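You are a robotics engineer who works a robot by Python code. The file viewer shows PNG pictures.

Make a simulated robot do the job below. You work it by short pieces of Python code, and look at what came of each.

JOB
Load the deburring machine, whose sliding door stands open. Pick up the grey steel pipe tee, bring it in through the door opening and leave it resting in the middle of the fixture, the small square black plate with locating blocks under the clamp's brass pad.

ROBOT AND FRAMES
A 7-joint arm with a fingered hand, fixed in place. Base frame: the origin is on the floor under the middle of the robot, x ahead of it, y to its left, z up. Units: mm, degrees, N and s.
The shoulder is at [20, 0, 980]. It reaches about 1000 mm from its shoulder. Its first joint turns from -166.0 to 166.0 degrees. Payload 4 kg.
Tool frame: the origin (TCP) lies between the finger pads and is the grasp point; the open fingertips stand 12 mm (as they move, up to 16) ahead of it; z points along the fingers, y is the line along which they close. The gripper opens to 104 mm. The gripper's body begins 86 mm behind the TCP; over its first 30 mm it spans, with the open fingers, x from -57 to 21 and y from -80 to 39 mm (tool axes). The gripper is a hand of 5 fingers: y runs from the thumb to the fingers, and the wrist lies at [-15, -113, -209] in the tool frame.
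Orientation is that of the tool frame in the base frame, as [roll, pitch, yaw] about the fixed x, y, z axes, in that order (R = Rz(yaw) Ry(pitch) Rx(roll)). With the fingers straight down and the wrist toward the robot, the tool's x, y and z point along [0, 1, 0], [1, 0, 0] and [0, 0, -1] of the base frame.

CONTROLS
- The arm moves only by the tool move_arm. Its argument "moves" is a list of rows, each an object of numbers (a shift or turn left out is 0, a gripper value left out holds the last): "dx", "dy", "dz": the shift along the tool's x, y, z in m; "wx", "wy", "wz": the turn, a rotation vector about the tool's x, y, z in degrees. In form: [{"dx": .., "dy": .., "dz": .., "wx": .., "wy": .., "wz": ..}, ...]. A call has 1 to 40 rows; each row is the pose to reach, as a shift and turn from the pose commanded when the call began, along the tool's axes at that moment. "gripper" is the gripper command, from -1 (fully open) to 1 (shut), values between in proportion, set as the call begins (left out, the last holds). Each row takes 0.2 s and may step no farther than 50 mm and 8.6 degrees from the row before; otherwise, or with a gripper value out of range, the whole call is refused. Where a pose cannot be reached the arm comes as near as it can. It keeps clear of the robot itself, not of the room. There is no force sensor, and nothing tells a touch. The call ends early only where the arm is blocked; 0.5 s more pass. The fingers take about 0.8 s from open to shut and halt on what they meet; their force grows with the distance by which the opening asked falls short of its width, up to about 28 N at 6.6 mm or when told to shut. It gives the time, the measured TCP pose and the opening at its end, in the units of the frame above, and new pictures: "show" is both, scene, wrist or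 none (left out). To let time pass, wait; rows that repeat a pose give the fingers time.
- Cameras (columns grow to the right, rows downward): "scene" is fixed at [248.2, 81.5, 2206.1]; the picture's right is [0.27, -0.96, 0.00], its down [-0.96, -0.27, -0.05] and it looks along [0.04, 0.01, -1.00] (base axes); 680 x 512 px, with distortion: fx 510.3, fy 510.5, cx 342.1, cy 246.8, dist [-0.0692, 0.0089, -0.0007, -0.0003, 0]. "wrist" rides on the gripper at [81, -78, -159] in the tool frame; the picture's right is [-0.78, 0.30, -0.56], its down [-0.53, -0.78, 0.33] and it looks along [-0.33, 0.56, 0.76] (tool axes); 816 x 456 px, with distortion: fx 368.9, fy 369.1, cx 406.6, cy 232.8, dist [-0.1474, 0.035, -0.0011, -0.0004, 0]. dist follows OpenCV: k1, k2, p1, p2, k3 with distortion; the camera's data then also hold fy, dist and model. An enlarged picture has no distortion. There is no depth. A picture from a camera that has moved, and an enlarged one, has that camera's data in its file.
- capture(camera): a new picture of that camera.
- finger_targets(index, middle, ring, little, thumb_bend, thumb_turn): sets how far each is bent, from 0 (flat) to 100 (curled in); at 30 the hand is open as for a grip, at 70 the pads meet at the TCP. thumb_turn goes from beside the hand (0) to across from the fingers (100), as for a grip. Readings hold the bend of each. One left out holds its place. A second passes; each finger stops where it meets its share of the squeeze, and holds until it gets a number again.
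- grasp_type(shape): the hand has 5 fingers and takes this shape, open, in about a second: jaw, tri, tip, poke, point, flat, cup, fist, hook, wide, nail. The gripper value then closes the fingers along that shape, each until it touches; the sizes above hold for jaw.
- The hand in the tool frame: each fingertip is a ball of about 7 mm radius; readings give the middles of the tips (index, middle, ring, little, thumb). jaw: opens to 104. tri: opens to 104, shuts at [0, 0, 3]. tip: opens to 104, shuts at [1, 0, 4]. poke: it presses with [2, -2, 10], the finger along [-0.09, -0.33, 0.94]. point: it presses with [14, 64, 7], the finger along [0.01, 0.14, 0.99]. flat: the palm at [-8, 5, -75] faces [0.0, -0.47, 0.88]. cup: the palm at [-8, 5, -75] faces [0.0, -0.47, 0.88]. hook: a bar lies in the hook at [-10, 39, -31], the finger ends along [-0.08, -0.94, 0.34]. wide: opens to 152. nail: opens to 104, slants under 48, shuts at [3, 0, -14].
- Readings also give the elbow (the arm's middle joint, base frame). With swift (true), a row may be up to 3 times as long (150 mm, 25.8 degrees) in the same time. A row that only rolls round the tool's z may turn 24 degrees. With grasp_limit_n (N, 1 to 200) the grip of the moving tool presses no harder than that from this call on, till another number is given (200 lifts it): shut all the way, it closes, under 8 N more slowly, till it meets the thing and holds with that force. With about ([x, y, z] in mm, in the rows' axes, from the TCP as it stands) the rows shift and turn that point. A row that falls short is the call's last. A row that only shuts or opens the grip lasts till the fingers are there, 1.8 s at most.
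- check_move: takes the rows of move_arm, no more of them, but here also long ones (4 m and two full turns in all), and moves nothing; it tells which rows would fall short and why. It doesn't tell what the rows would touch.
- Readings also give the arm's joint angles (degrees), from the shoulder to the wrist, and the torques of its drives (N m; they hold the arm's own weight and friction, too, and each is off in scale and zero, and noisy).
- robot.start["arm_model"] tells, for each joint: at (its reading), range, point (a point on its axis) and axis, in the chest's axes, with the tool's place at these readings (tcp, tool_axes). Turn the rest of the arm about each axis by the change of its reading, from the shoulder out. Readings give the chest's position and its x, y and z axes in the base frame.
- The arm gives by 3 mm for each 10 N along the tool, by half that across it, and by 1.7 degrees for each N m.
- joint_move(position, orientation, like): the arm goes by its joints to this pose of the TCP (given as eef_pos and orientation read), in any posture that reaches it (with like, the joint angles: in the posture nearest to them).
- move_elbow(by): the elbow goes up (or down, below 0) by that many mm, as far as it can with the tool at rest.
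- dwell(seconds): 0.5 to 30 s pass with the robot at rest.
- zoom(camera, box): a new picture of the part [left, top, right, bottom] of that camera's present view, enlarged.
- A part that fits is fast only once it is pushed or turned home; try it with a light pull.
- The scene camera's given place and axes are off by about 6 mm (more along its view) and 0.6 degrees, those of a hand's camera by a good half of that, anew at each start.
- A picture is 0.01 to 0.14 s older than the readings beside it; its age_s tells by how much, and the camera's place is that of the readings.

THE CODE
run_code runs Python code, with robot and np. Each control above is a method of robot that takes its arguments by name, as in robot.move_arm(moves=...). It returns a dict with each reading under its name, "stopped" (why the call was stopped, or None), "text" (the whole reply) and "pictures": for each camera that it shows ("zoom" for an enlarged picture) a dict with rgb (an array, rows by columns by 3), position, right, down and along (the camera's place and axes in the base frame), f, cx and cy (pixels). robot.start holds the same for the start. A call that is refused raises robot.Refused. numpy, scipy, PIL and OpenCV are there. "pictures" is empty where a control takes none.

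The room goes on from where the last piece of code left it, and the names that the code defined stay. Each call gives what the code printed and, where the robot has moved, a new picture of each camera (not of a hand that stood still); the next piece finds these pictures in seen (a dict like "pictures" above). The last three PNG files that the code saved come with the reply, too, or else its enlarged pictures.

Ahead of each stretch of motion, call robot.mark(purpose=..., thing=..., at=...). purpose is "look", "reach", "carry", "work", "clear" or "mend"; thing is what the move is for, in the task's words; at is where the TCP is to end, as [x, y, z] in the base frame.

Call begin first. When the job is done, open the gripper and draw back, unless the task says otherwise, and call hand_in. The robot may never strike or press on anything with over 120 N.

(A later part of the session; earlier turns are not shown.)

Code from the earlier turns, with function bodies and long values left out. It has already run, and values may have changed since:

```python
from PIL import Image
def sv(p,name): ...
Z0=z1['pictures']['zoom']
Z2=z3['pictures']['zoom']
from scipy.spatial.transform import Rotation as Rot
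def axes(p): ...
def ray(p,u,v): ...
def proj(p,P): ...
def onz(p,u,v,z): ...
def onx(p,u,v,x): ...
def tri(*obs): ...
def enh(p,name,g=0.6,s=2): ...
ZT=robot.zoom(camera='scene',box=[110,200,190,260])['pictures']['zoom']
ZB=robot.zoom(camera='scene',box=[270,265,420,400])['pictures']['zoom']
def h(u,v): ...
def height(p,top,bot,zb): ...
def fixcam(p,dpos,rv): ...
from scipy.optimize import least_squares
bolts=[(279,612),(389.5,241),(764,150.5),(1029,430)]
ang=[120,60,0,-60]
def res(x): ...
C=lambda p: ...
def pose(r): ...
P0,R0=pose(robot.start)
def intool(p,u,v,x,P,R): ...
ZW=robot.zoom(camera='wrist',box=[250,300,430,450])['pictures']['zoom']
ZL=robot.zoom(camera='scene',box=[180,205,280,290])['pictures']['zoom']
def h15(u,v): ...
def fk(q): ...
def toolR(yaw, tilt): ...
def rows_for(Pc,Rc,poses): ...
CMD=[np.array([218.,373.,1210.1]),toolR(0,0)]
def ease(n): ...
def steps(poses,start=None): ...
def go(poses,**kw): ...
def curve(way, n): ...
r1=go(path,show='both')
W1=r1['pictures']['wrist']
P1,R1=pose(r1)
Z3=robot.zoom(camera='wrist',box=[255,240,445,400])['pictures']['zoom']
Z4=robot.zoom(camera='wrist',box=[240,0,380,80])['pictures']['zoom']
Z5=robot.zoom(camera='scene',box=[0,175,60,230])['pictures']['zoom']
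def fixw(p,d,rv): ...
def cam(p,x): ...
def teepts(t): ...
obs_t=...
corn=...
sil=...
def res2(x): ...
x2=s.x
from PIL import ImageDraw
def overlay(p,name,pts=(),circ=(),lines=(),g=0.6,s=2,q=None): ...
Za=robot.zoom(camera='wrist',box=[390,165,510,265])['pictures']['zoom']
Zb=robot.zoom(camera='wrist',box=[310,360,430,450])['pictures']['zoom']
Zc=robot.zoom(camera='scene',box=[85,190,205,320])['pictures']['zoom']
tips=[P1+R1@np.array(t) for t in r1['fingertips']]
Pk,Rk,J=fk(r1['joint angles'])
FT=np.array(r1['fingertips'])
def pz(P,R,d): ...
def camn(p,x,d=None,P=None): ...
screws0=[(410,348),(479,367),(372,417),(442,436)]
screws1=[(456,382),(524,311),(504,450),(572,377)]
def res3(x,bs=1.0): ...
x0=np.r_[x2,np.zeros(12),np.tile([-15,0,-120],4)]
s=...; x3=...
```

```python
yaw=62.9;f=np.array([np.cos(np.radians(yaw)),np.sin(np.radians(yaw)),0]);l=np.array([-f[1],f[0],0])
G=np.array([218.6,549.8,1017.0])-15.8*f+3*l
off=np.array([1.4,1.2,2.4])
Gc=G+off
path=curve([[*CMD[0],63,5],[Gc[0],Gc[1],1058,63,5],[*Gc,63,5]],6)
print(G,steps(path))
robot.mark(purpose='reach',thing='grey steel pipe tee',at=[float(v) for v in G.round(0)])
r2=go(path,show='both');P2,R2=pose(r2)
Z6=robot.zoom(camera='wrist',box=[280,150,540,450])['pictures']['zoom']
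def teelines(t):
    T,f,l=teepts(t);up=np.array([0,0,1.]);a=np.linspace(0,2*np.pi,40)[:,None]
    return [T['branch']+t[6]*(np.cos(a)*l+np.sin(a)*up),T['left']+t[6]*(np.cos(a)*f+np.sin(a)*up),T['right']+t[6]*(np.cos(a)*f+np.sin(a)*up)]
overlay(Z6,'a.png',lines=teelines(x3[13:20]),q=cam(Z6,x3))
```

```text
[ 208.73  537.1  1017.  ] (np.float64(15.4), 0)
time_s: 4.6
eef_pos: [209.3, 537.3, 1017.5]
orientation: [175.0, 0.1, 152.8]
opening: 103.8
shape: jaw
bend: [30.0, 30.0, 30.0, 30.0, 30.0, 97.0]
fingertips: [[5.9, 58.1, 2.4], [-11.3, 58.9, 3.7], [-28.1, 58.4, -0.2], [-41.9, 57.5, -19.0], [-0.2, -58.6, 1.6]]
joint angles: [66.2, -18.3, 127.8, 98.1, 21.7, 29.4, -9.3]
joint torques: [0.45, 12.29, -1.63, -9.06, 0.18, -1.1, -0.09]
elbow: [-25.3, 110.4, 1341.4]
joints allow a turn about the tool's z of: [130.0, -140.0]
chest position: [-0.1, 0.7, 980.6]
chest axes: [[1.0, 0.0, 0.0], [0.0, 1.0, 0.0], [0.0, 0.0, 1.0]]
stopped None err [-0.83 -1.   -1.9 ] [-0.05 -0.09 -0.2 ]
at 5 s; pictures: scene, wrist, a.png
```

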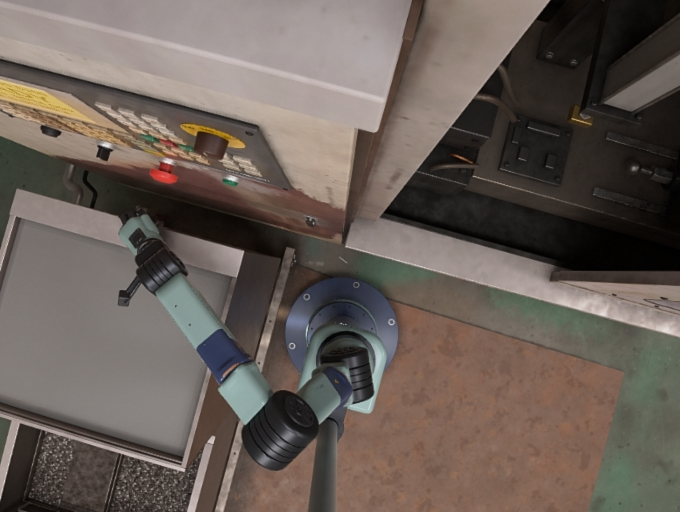

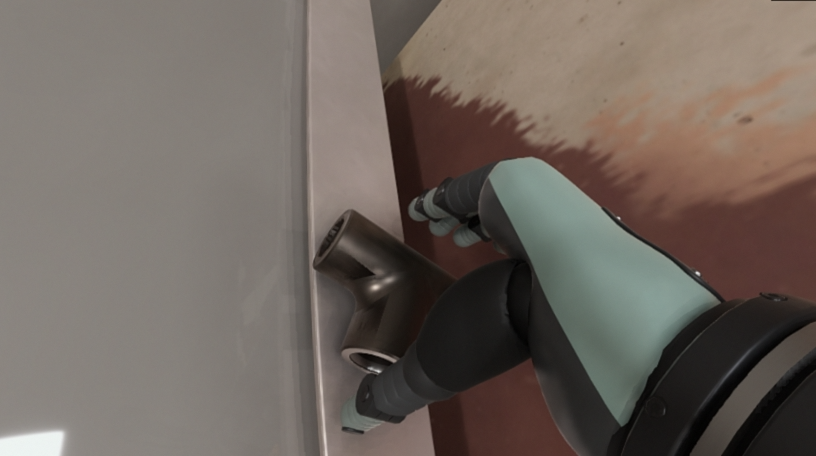

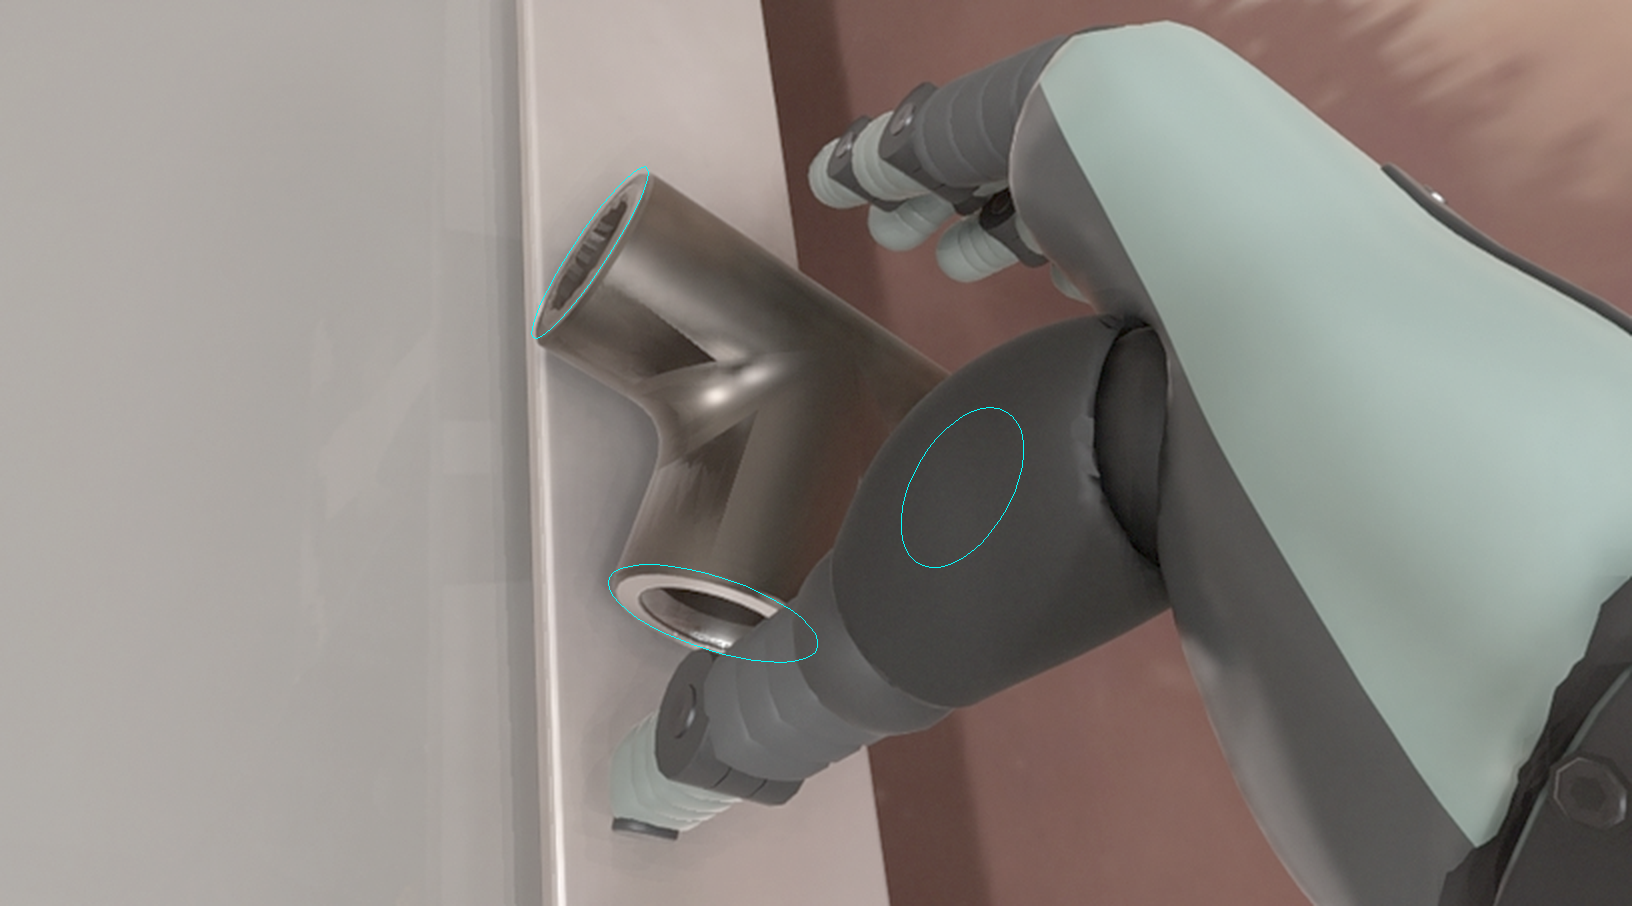

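```python
robot.mark(purpose='reach',thing='grey steel pipe tee',at=[209,537,1017])
r3=go([(CMD[0].copy(),CMD[1])],gripper=1,show='both');P3,R3=pose(r3)
Z7=robot.zoom(camera='wrist',box=[280,150,540,450])['pictures']['zoom']
overlay(Z7,'a.png',lines=teelines(x3[13:20]),q=cam(Z7,x3))
print([P3+R3@np.array(t) for t in r3['fingertips']])
```

```text
time_s: 7.0
eef_pos: [209.0, 537.0, 1019.8]
orientation: [174.8, 0.0, 152.9]
opening: 26.6
shape: jaw
bend: [65.0, 64.0, 56.0, 59.0, 84.0, 100.0]
fingertips: [[6.1, 16.0, 3.0], [-10.9, 18.1, 1.3], [-26.1, 26.9, -0.8], [-42.4, 22.3, -12.3], [1.2, -5.5, -2.6]]
joint angles: [66.2, -18.3, 127.8, 98.2, 21.8, 29.1, -9.3]
joint torques: [0.02, 12.45, -1.81, -7.62, 0.12, -0.42, -0.12]
elbow: [-25.3, 110.4, 1341.4]
joints allow a turn about the tool's z of: [130.0, -140.0]
chest position: [-0.1, 0.7, 980.6]
chest axes: [[1.0, 0.0, 0.0], [0.0, 1.0, 0.0], [0.0, 0.0, 1.0]]
stopped None err [-1.13 -1.3   0.4 ] [ 0.18 -0.09 -0.1 ]
[array([ 210.95,  554.21, 1018.26]), array([ 226.97,  548.19, 1020.15]), array([ 244.41,  548.89, 1023.03]), array([ 256.35,  536.46, 1034.07]), array([ 205.33,  532.46, 1021.89])]
at 7 s; pictures: scene, wrist, a.png
```

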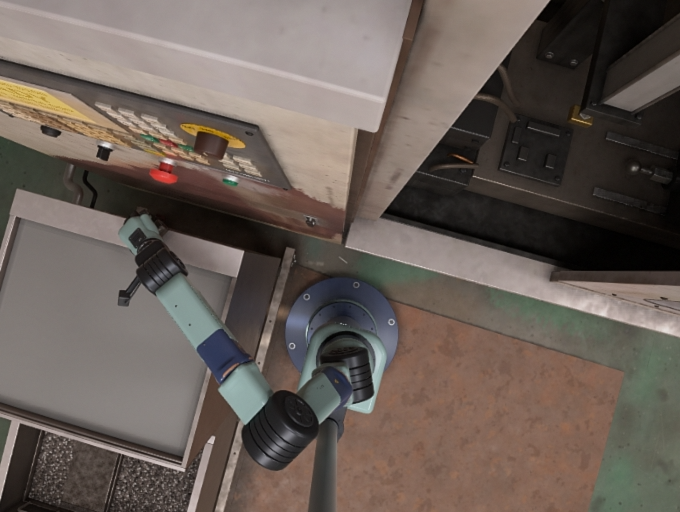

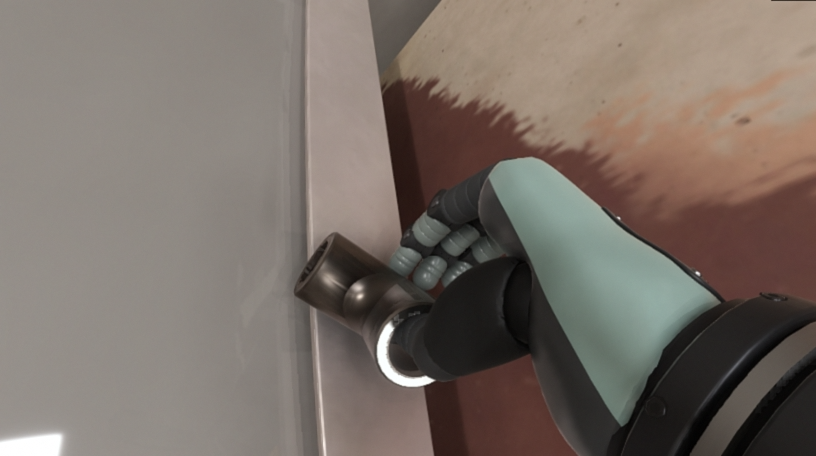

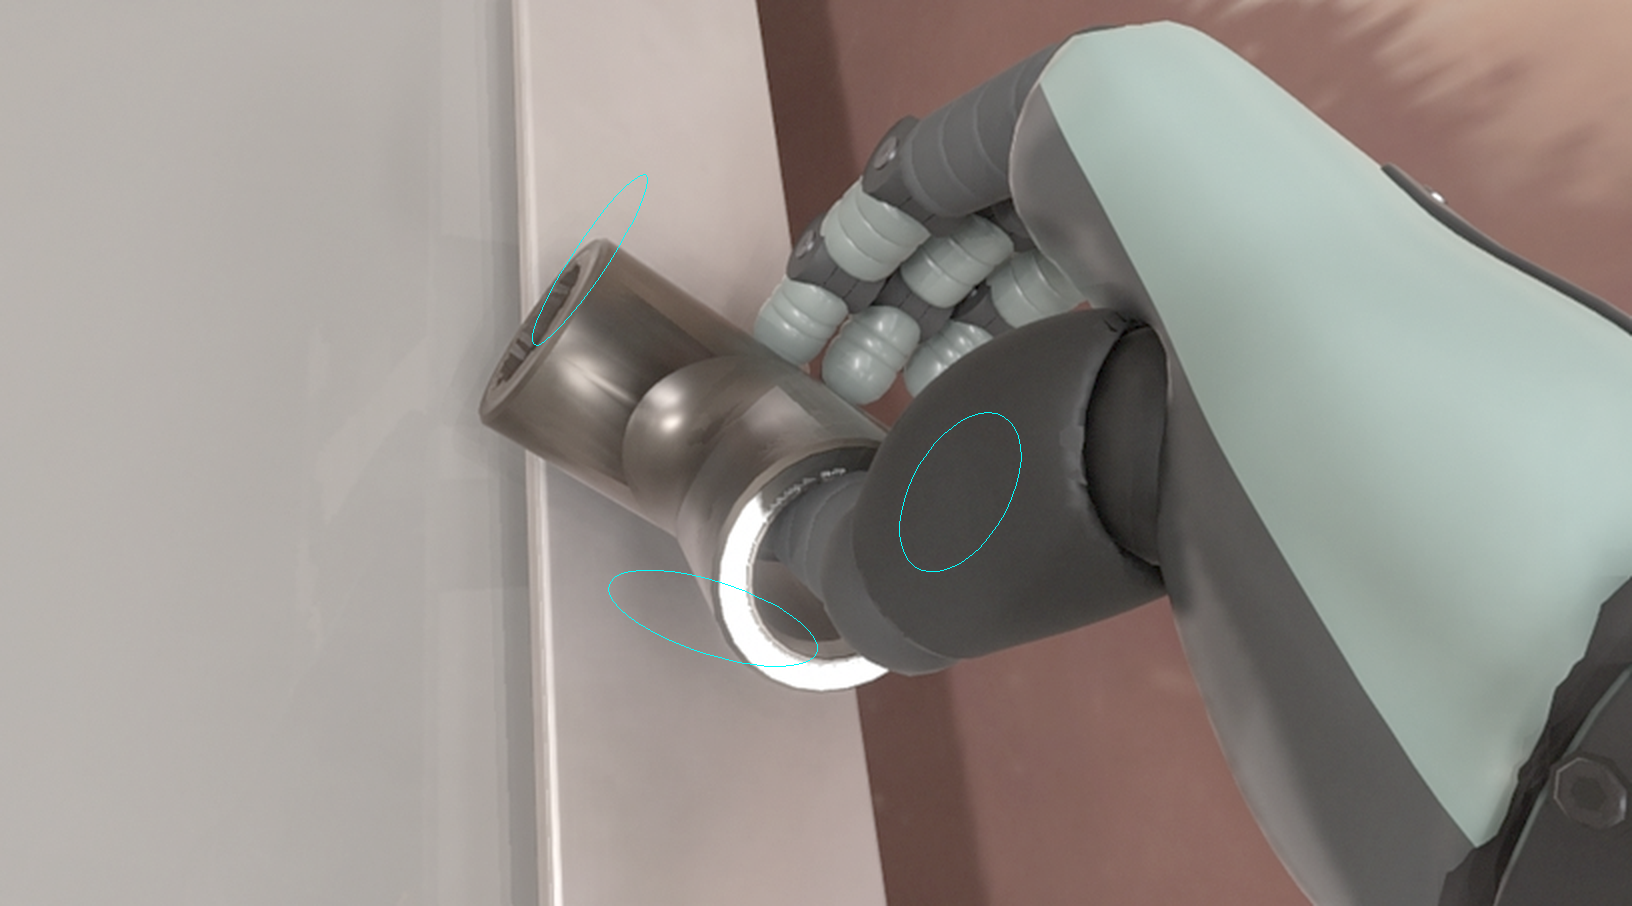

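```python
Z8=robot.zoom(camera='wrist',box=[280,220,480,400])['pictures']['zoom']
Z9=robot.zoom(camera='scene',box=[105,190,195,270])['pictures']['zoom']
enh(Z8,'b.png',0.6,2);enh(Z9,'c.png',0.6,1.5)
```

```text
at 7 s; pictures: b.png, c.png
```

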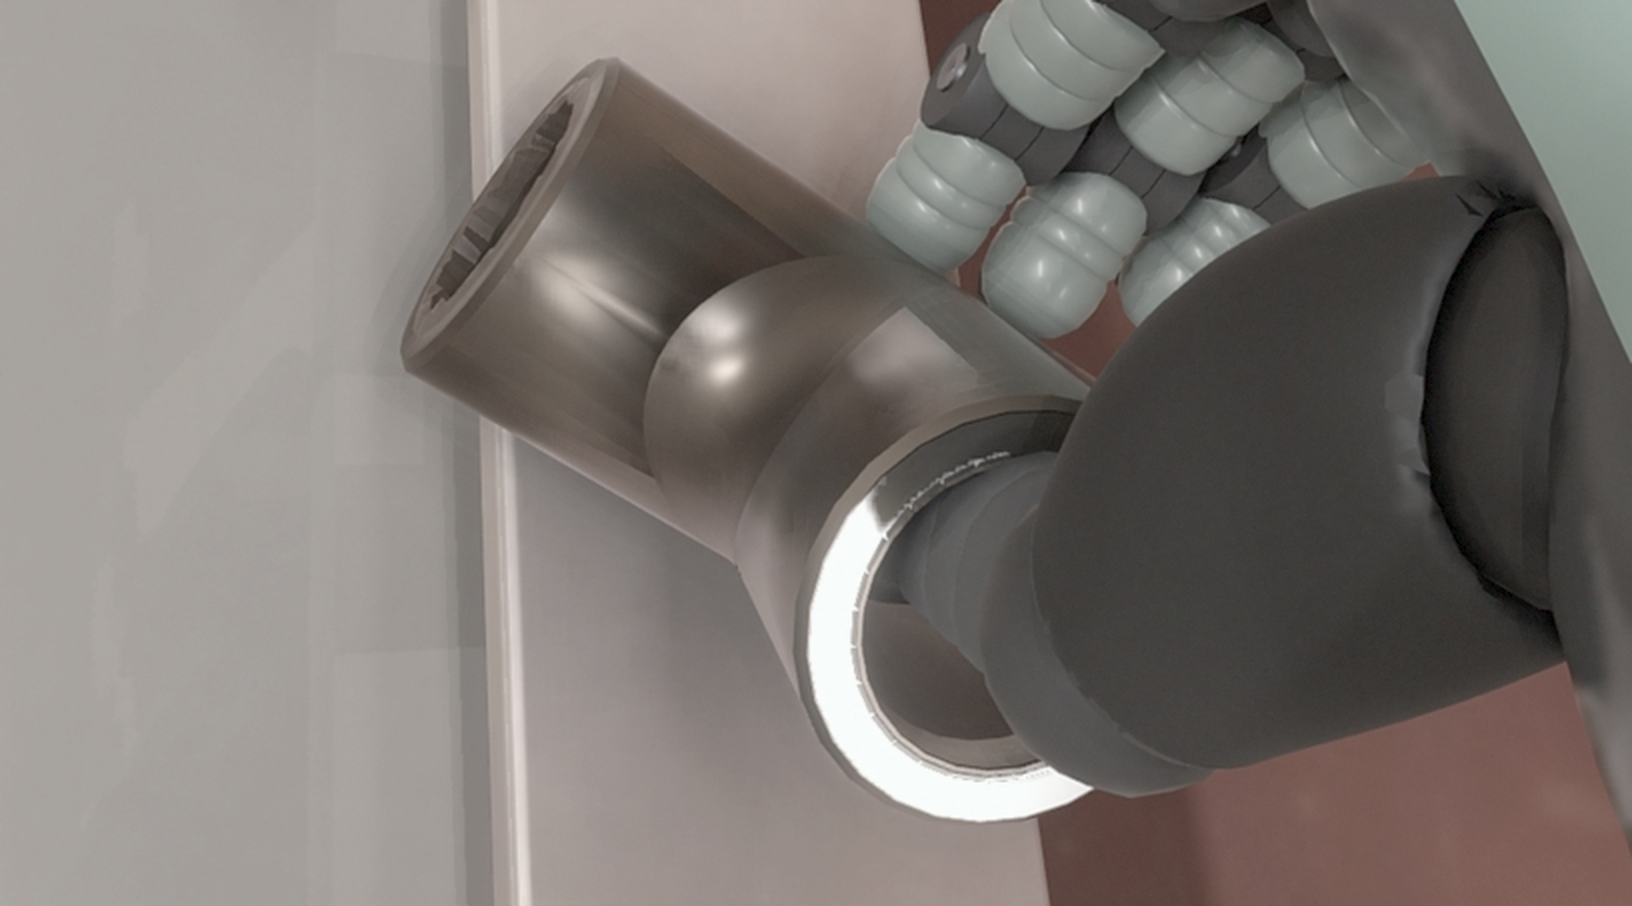

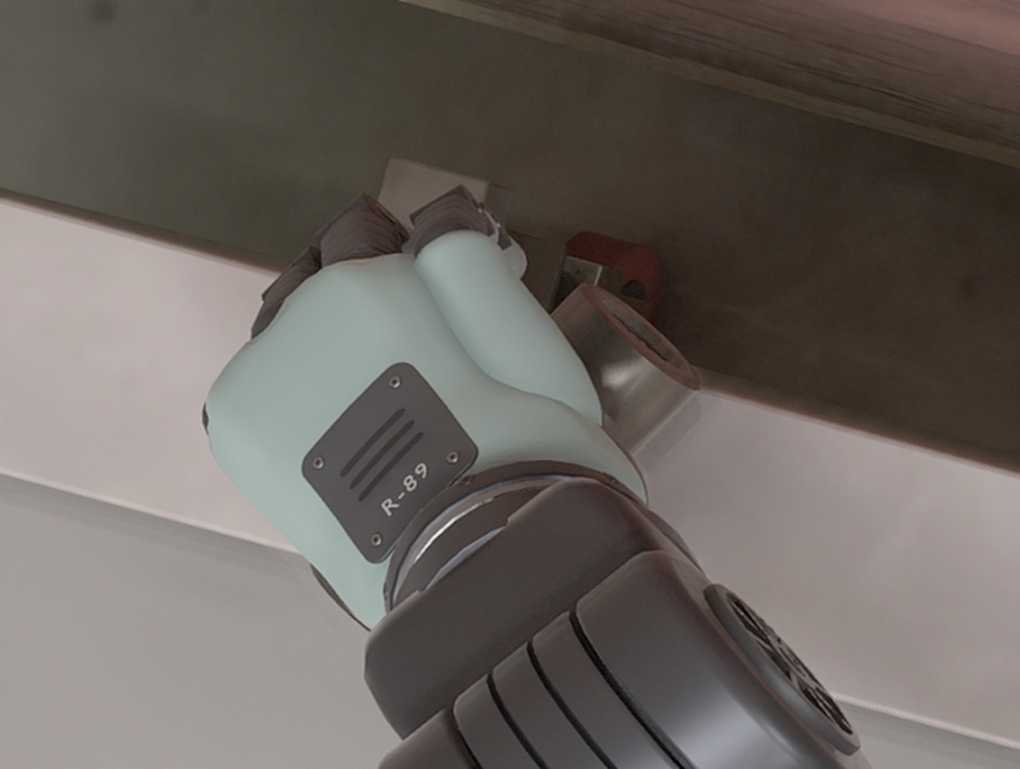

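```python
RT,LT,BT=18.4,47.0,49.5
def teeR(y,p,r):  # columns: f (away from the branch), l (along the run), up
    return Rot.from_euler('ZXY',[y,r,p],degrees=True).as_matrix()
def tee3(t):
    R=teeR(*t[3:6]);c=t[:3];f,l,u=R.T
    return c,f,l,u
def lines3(t):
    c,f,l,u=tee3(t);a=np.linspace(0,2*np.pi,50)[:,None]
    return [c-f*BT+r*(np.cos(a)*l+np.sin(a)*u) for r in (RT,13)]+[c+s*l*LT+RT*(np.cos(a)*f+np.sin(a)*u) for s in(1,-1)]
def ringres(q,uv,cen,n,r):
    o,d=ray(q,*uv);X=o+d*np.dot(cen-o,n)/np.dot(d,n);return np.linalg.norm(X-cen)-r
def rfit(t,q,ring,silp,left,extra=()):
    c,f,l,u=tee3(t);r=[]
    for uv in ring: r.append(ringres(q,uv,c-f*BT,f,t[6])/0.3)
    for k,uv in silp:
        o,d=ray(q,*uv);n=np.cross(d,l if k=='run' else f);n/=np.linalg.norm(n);r.append((abs(np.dot(o-c,n))-RT)/0.3)
    P=c+l*LT;r+=list((proj(q,P)[0]-left)*np.linalg.norm(P-q['position'])/q['f']/0.4)
    for qq,uv in extra:
        P=c-l*LT;r+=list((proj(qq,P)[0]-uv)*np.linalg.norm(P-qq['position'])/qq['f']/1.0)
    r.append((t[6]-17.2)/0.3)
    return np.array(r)
ring=[h(*p) for p in [(980,821),(880,793),(822,717),(809,640),(826,560),(882,482),(960,425),(1050,410),(1085,793)]]
silp=[('run',h(700,112)),('run',h(860,216)),('run',h(1080,372)),('run',h(450,393)),('run',h(700,543)),('br',h(775,650))]
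s=least_squares(rfit,[210,535,1008,63,50,0,17],args=(cam(Z8,x3),ring,silp,h(501,208),[(cam(Z9,x3),h15(642,337))]))
t3=s.x;print(t3,s.fun)
overlay(Z8,'a.png',lines=lines3(t3),q=cam(Z8,x3))
c,f,l,u=tee3(t3)
print('tips in tee frame (f,l,u)',[teeR(*t3[3:6]).T@(P3+R3@np.array(t)-c) for t in r3['fingertips']])
print('tee centre in tool',R3.T@(c-P3),'branch end',R3.T@(c-f*BT-P3))
```

```text
[ 206.34  532.75 1012.15   60.73   52.88   -0.69   17.41] [-0.1   0.8   0.19 -0.12 -0.13 -0.97  0.58  0.88 -0.42  0.94  1.82 -0.91
 -0.11  1.27  0.85  0.32 -1.19  0.34  2.24  0.7 ]
tips in tee frame (f,l,u) [array([ 7.72,  6.39, 20.46]), array([  7.94, -10.55,  23.53]), array([ 11.3 , -25.45,  32.45]), array([ -0.36, -42.08,  35.  ]), array([-8.22,  0.62,  5.29])]
tee centre in tool [ 0.44 -5.67  7.16] branch end [  2.04 -31.8  -34.84]
at 7 s; pictures: a.png
```

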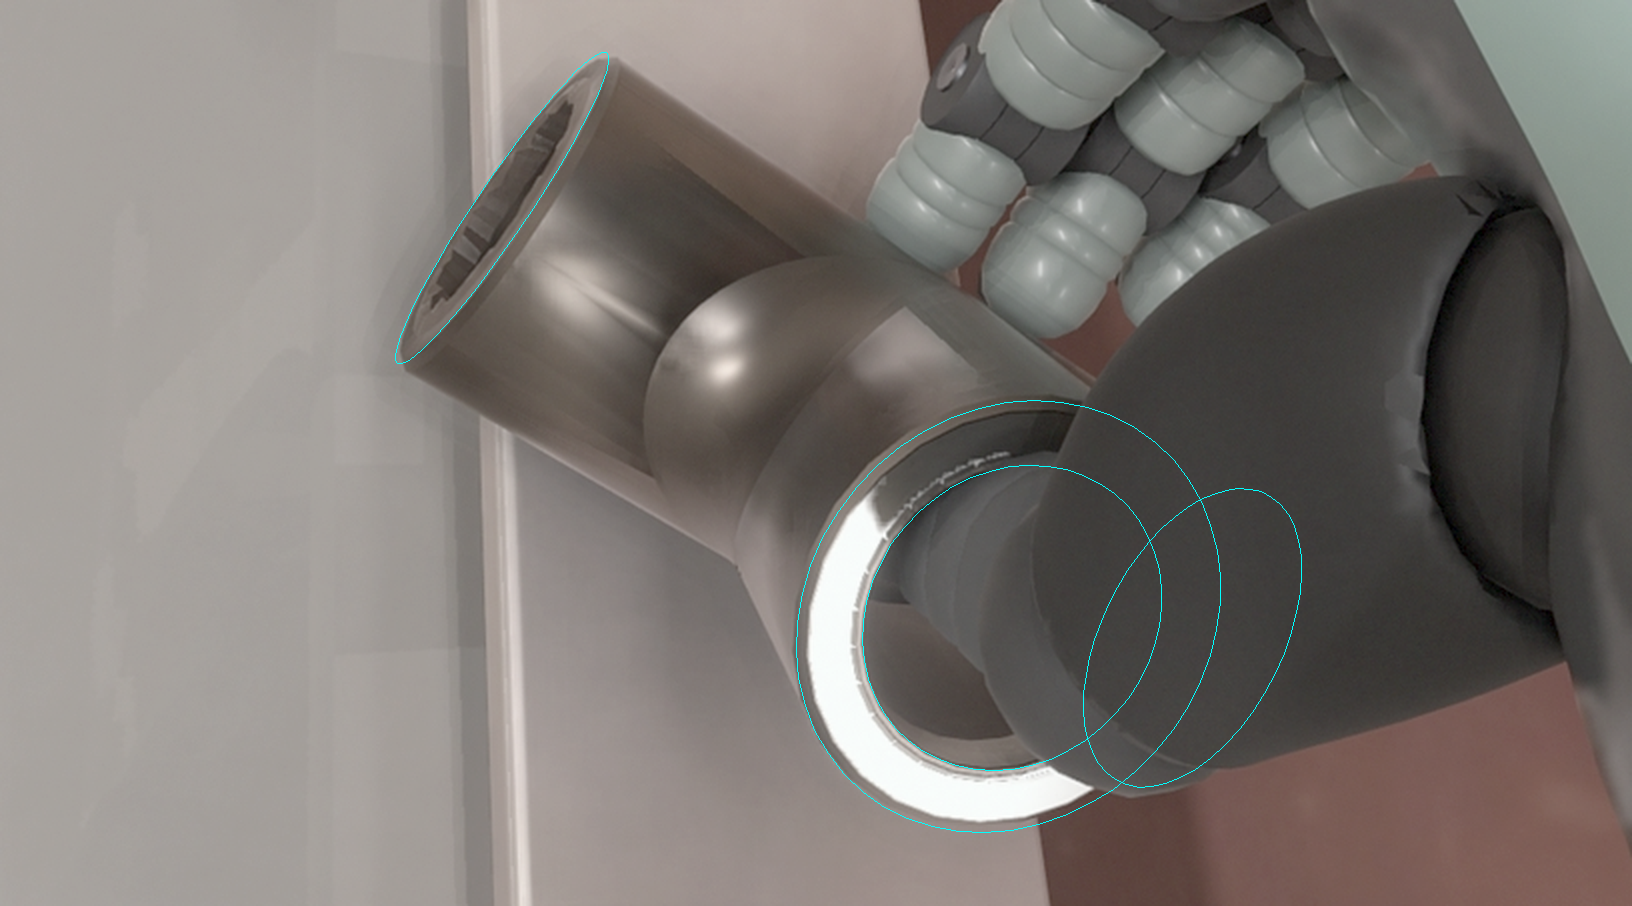

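```python
ZP=robot.zoom(camera='scene',box=[240,370,430,512])['pictures']['zoom']
enh(ZP,'a.png',0.7,2)
ZQ=robot.zoom(camera='scene',box=[320,0,560,260])['pictures']['zoom']
enh(ZQ,'b.png',0.8,2)
```

```text
at 7 s; pictures: a.png, b.png
```

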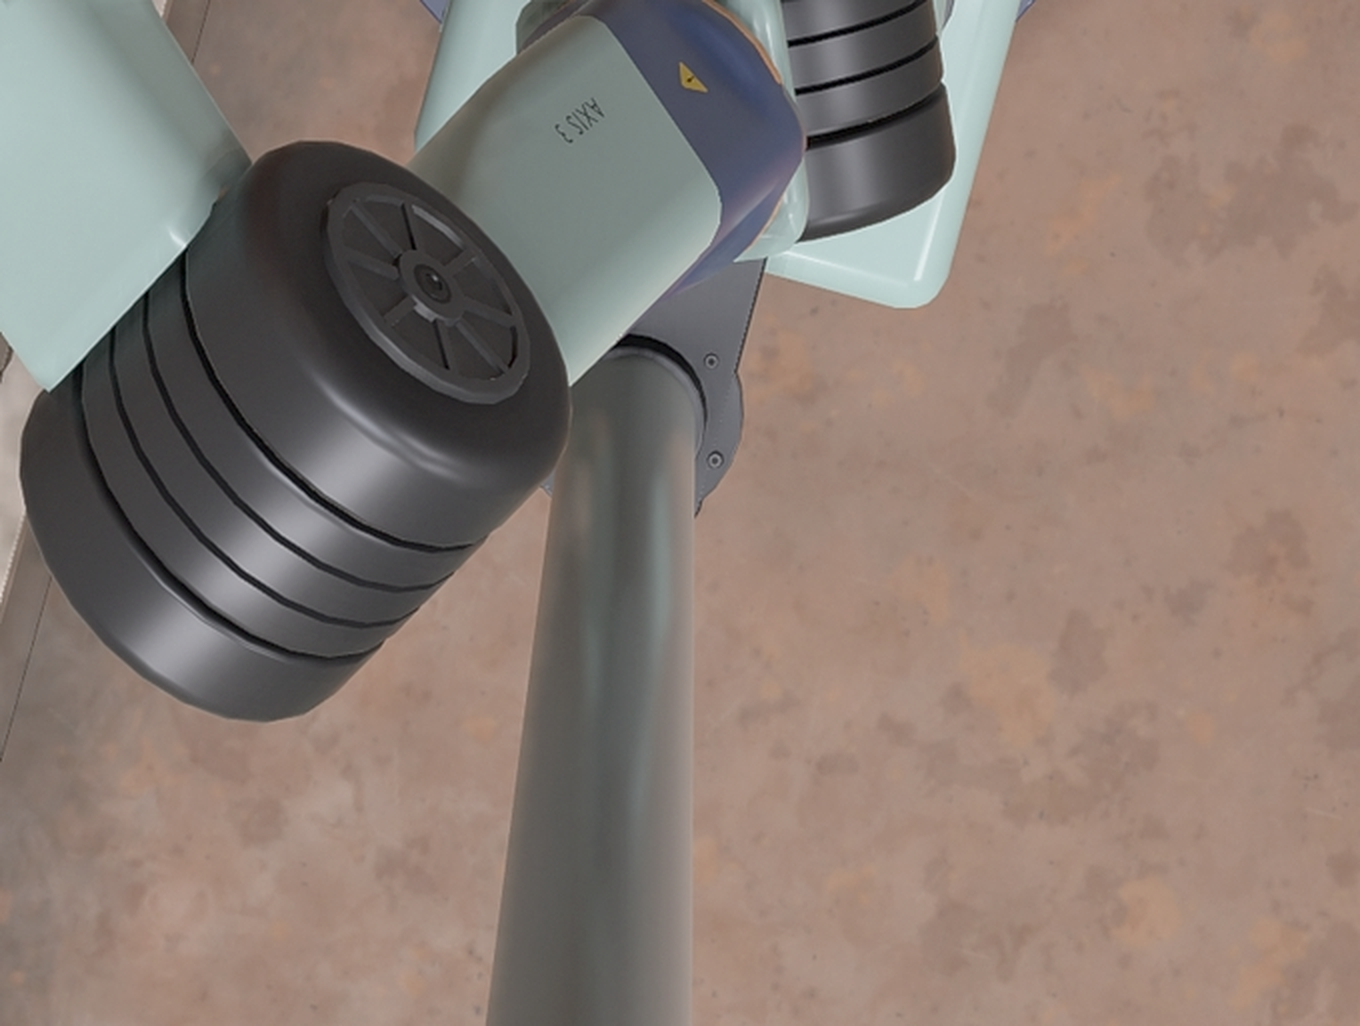

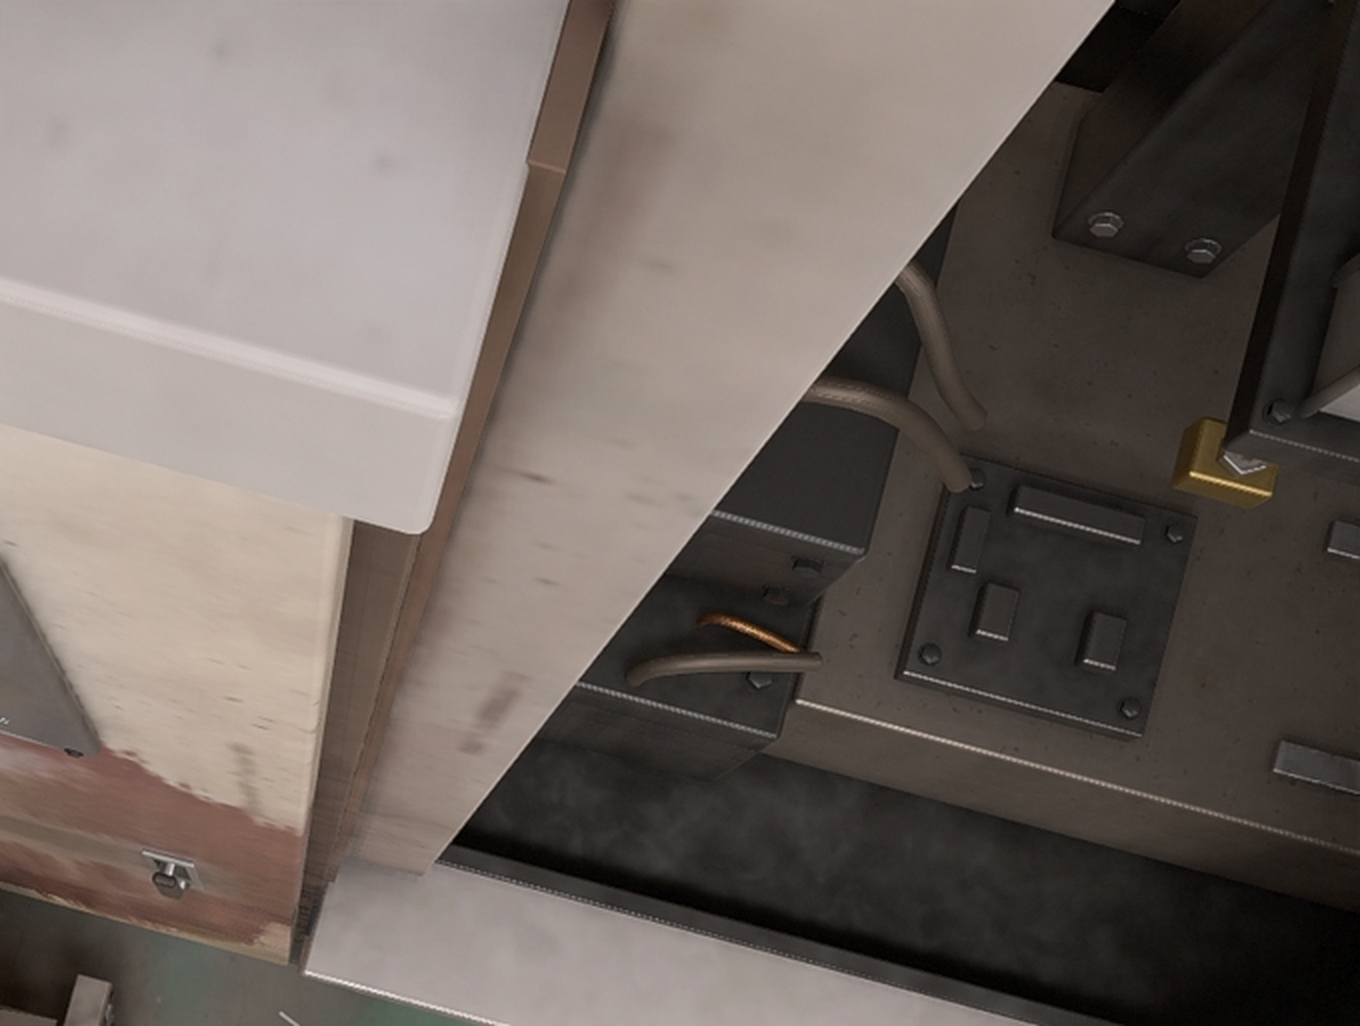

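```python
robot.mark(purpose='carry',thing='grey steel pipe tee',at=[209,535,1065])
path=[(CMD[0]+np.array([0,-dy,dz]),CMD[1]) for dy,dz in [(0,4),(0,11),(0,21),(0.5,33),(1.5,43),(2,48)]]
r4=go(path,show='both');P4,R4=pose(r4)
Z10=robot.zoom(camera='wrist',box=[280,220,480,400])['pictures']['zoom']
Z11=robot.zoom(camera='scene',box=[105,190,195,270])['pictures']['zoom']
enh(Z10,'b.png',0.6,2);enh(Z11,'c.png',0.6,1.5)
```

```text
time_s: 8.8
eef_pos: [211.0, 534.1, 1065.5]
orientation: [174.8, 0.0, 152.8]
opening: 8.9
shape: jaw
bend: [69.0, 69.0, 67.0, 69.0, 68.0, 100.0]
fingertips: [[8.6, 9.7, 2.3], [-11.2, 10.9, 2.1], [-26.8, 12.0, -0.5], [-43.1, 11.2, -12.3], [1.0, -6.7, 1.4]]
joint angles: [62.7, -16.1, 123.5, 93.6, 18.1, 35.8, -6.5]
joint torques: [0.35, 13.78, -2.36, -11.7, 0.25, -1.75, 0.0]
elbow: [-27.4, 92.6, 1344.0]
joints allow a turn about the tool's z of: [120.0, -120.0]
chest position: [-0.1, 0.8, 980.6]
chest axes: [[1.0, 0.0, 0.0], [0.0, 1.0, -0.0001], [0.0, 0.0001, 1.0]]
stopped None err [ 0.87 -2.2  -1.9 ] [ 0.18 -0.09 -0.2 ]
at 9 s; pictures: scene, wrist, b.png, c.png
```

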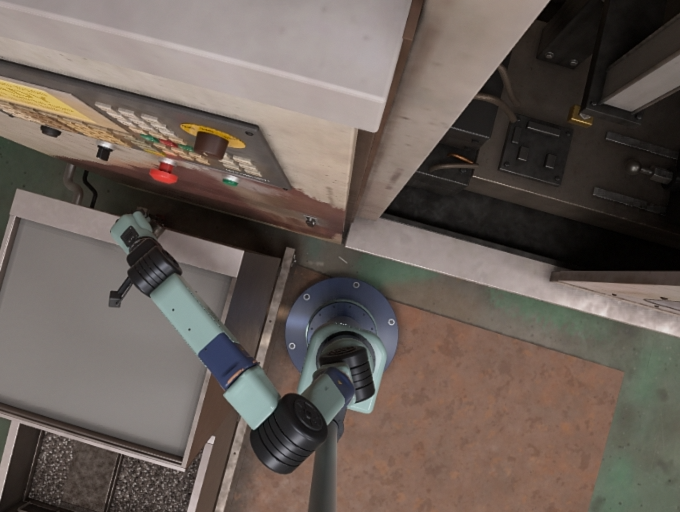

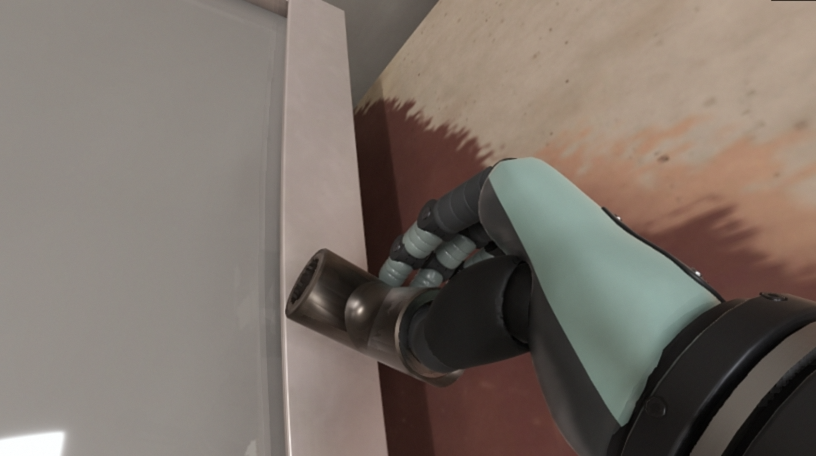

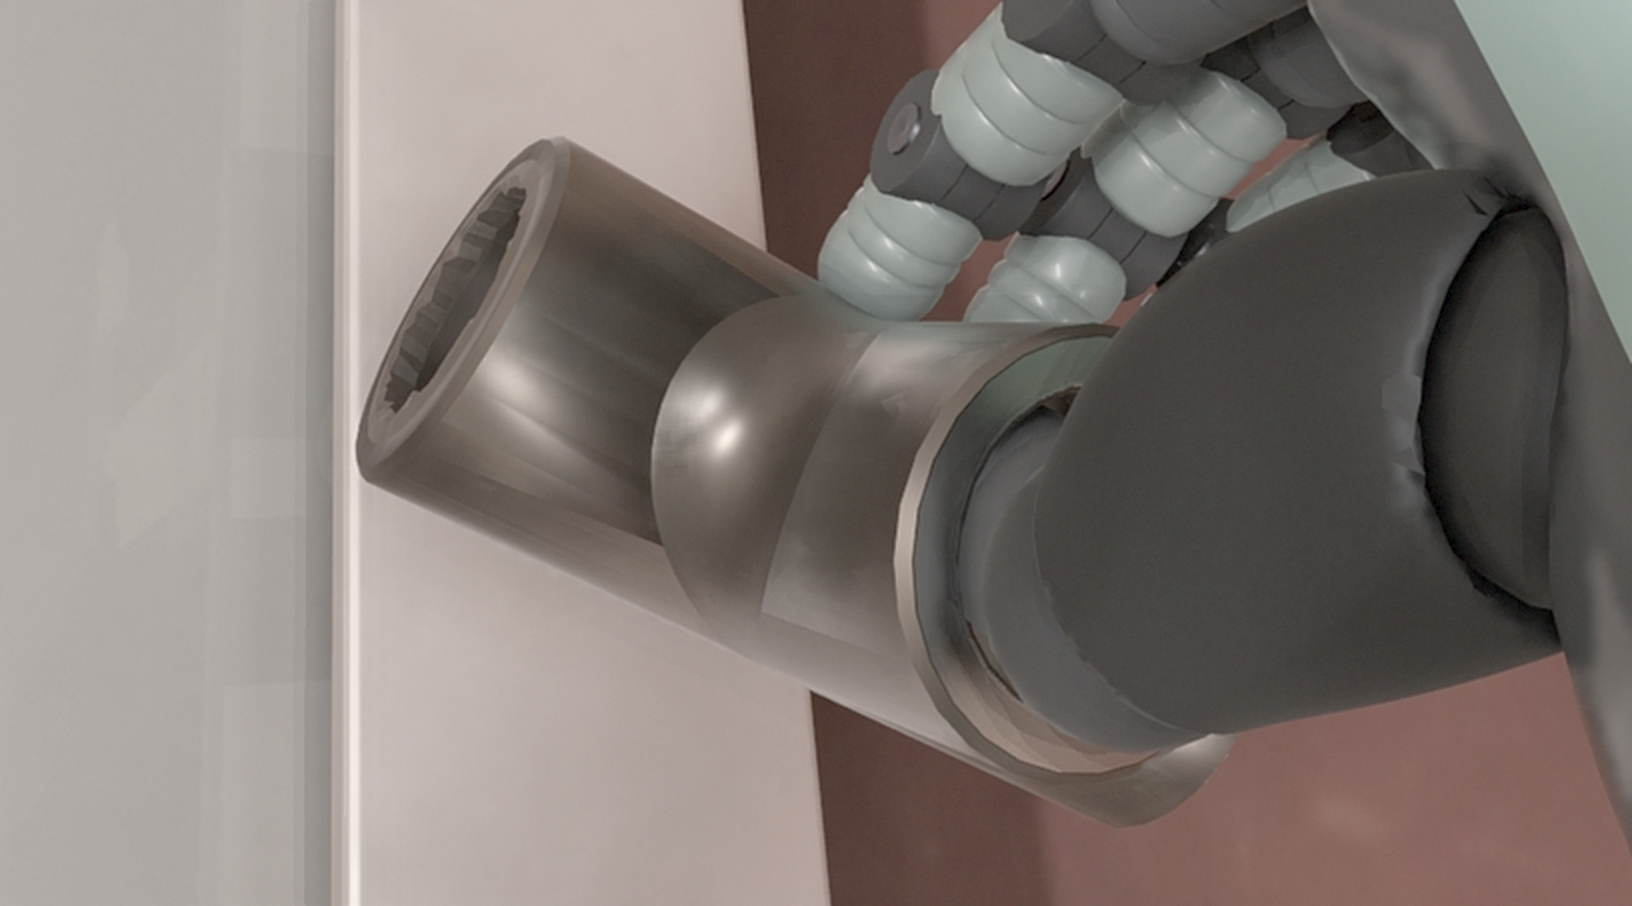

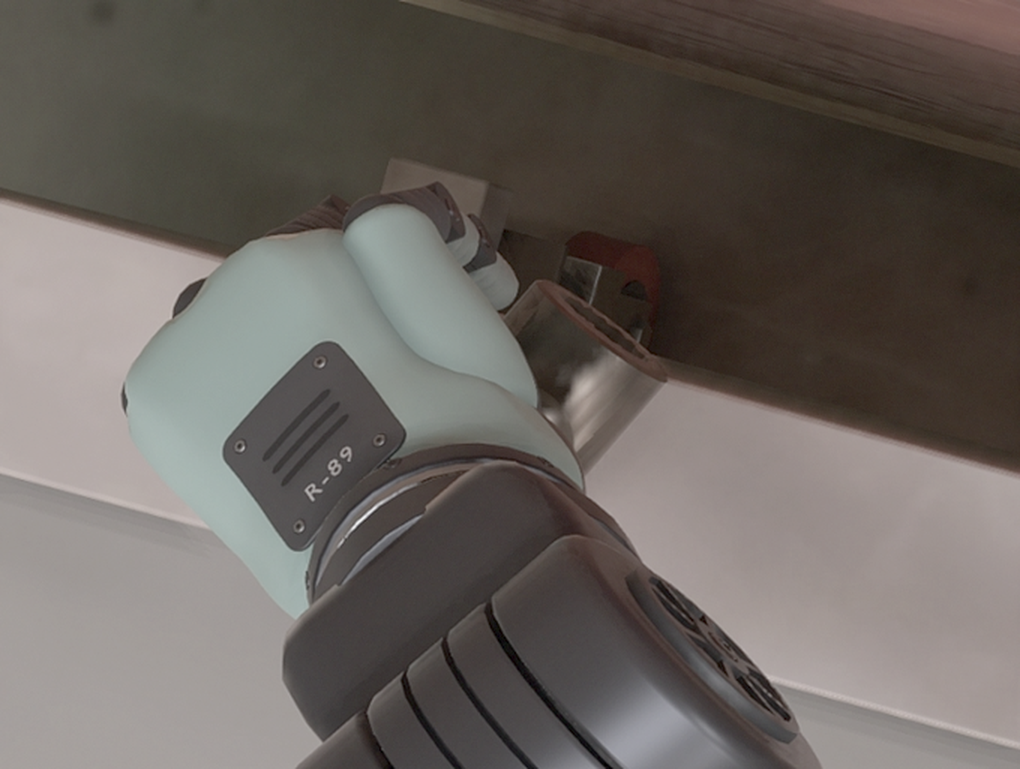

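```python
ring=[h(*p) for p in [(1090,337),(1010,367),(945,440),(915,545),(925,650),(975,735),(1060,772),(1140,766)]]
silp=[('run',h(620,168)),('run',h(780,256)),('run',h(420,505)),('run',h(700,632)),('run',h(1080,813)),('br',h(960,321))]
s=least_squares(rfit,[205,530,1058,63,80,0,17],args=(cam(Z10,x3),ring,silp,h(455,298),[(cam(Z11,x3),h15(603,328))]))
t4=s.x;print(t4,s.fun)
overlay(Z10,'a.png',lines=lines3(t4),q=cam(Z10,x3))
c,f,l,u=tee3(t4)
print('tips in tee frame (f,l,u)',[teeR(*t4[3:6]).T@(P4+R4@np.array(t)-c) for t in r4['fingertips']])
print('tee centre in tool',R4.T@(c-P4),'branch end',R4.T@(c-f*BT-P4))
```

```text
[ 203.72  523.13 1057.57   64.85   70.62   -0.66   17.31] [ 0.27 -0.1  -0.14 -0.52  0.3   1.04 -0.53  0.05  0.23  0.83  0.77 -0.11
  1.2   1.06  0.51 -0.18 -0.06  3.06  0.36]
tips in tee frame (f,l,u) [array([ 1.48,  6.24, 24.06]), array([  1.56, -13.6 ,  24.53]), array([ -0.71, -29.25,  25.65]), array([-12.36, -45.6 ,  27.16]), array([-3.42, -0.77,  8.11])]
tee centre in tool [  1.46 -13.75   6.71] branch end [  1.41 -25.88 -41.28]
at 9 s; pictures: a.png
```

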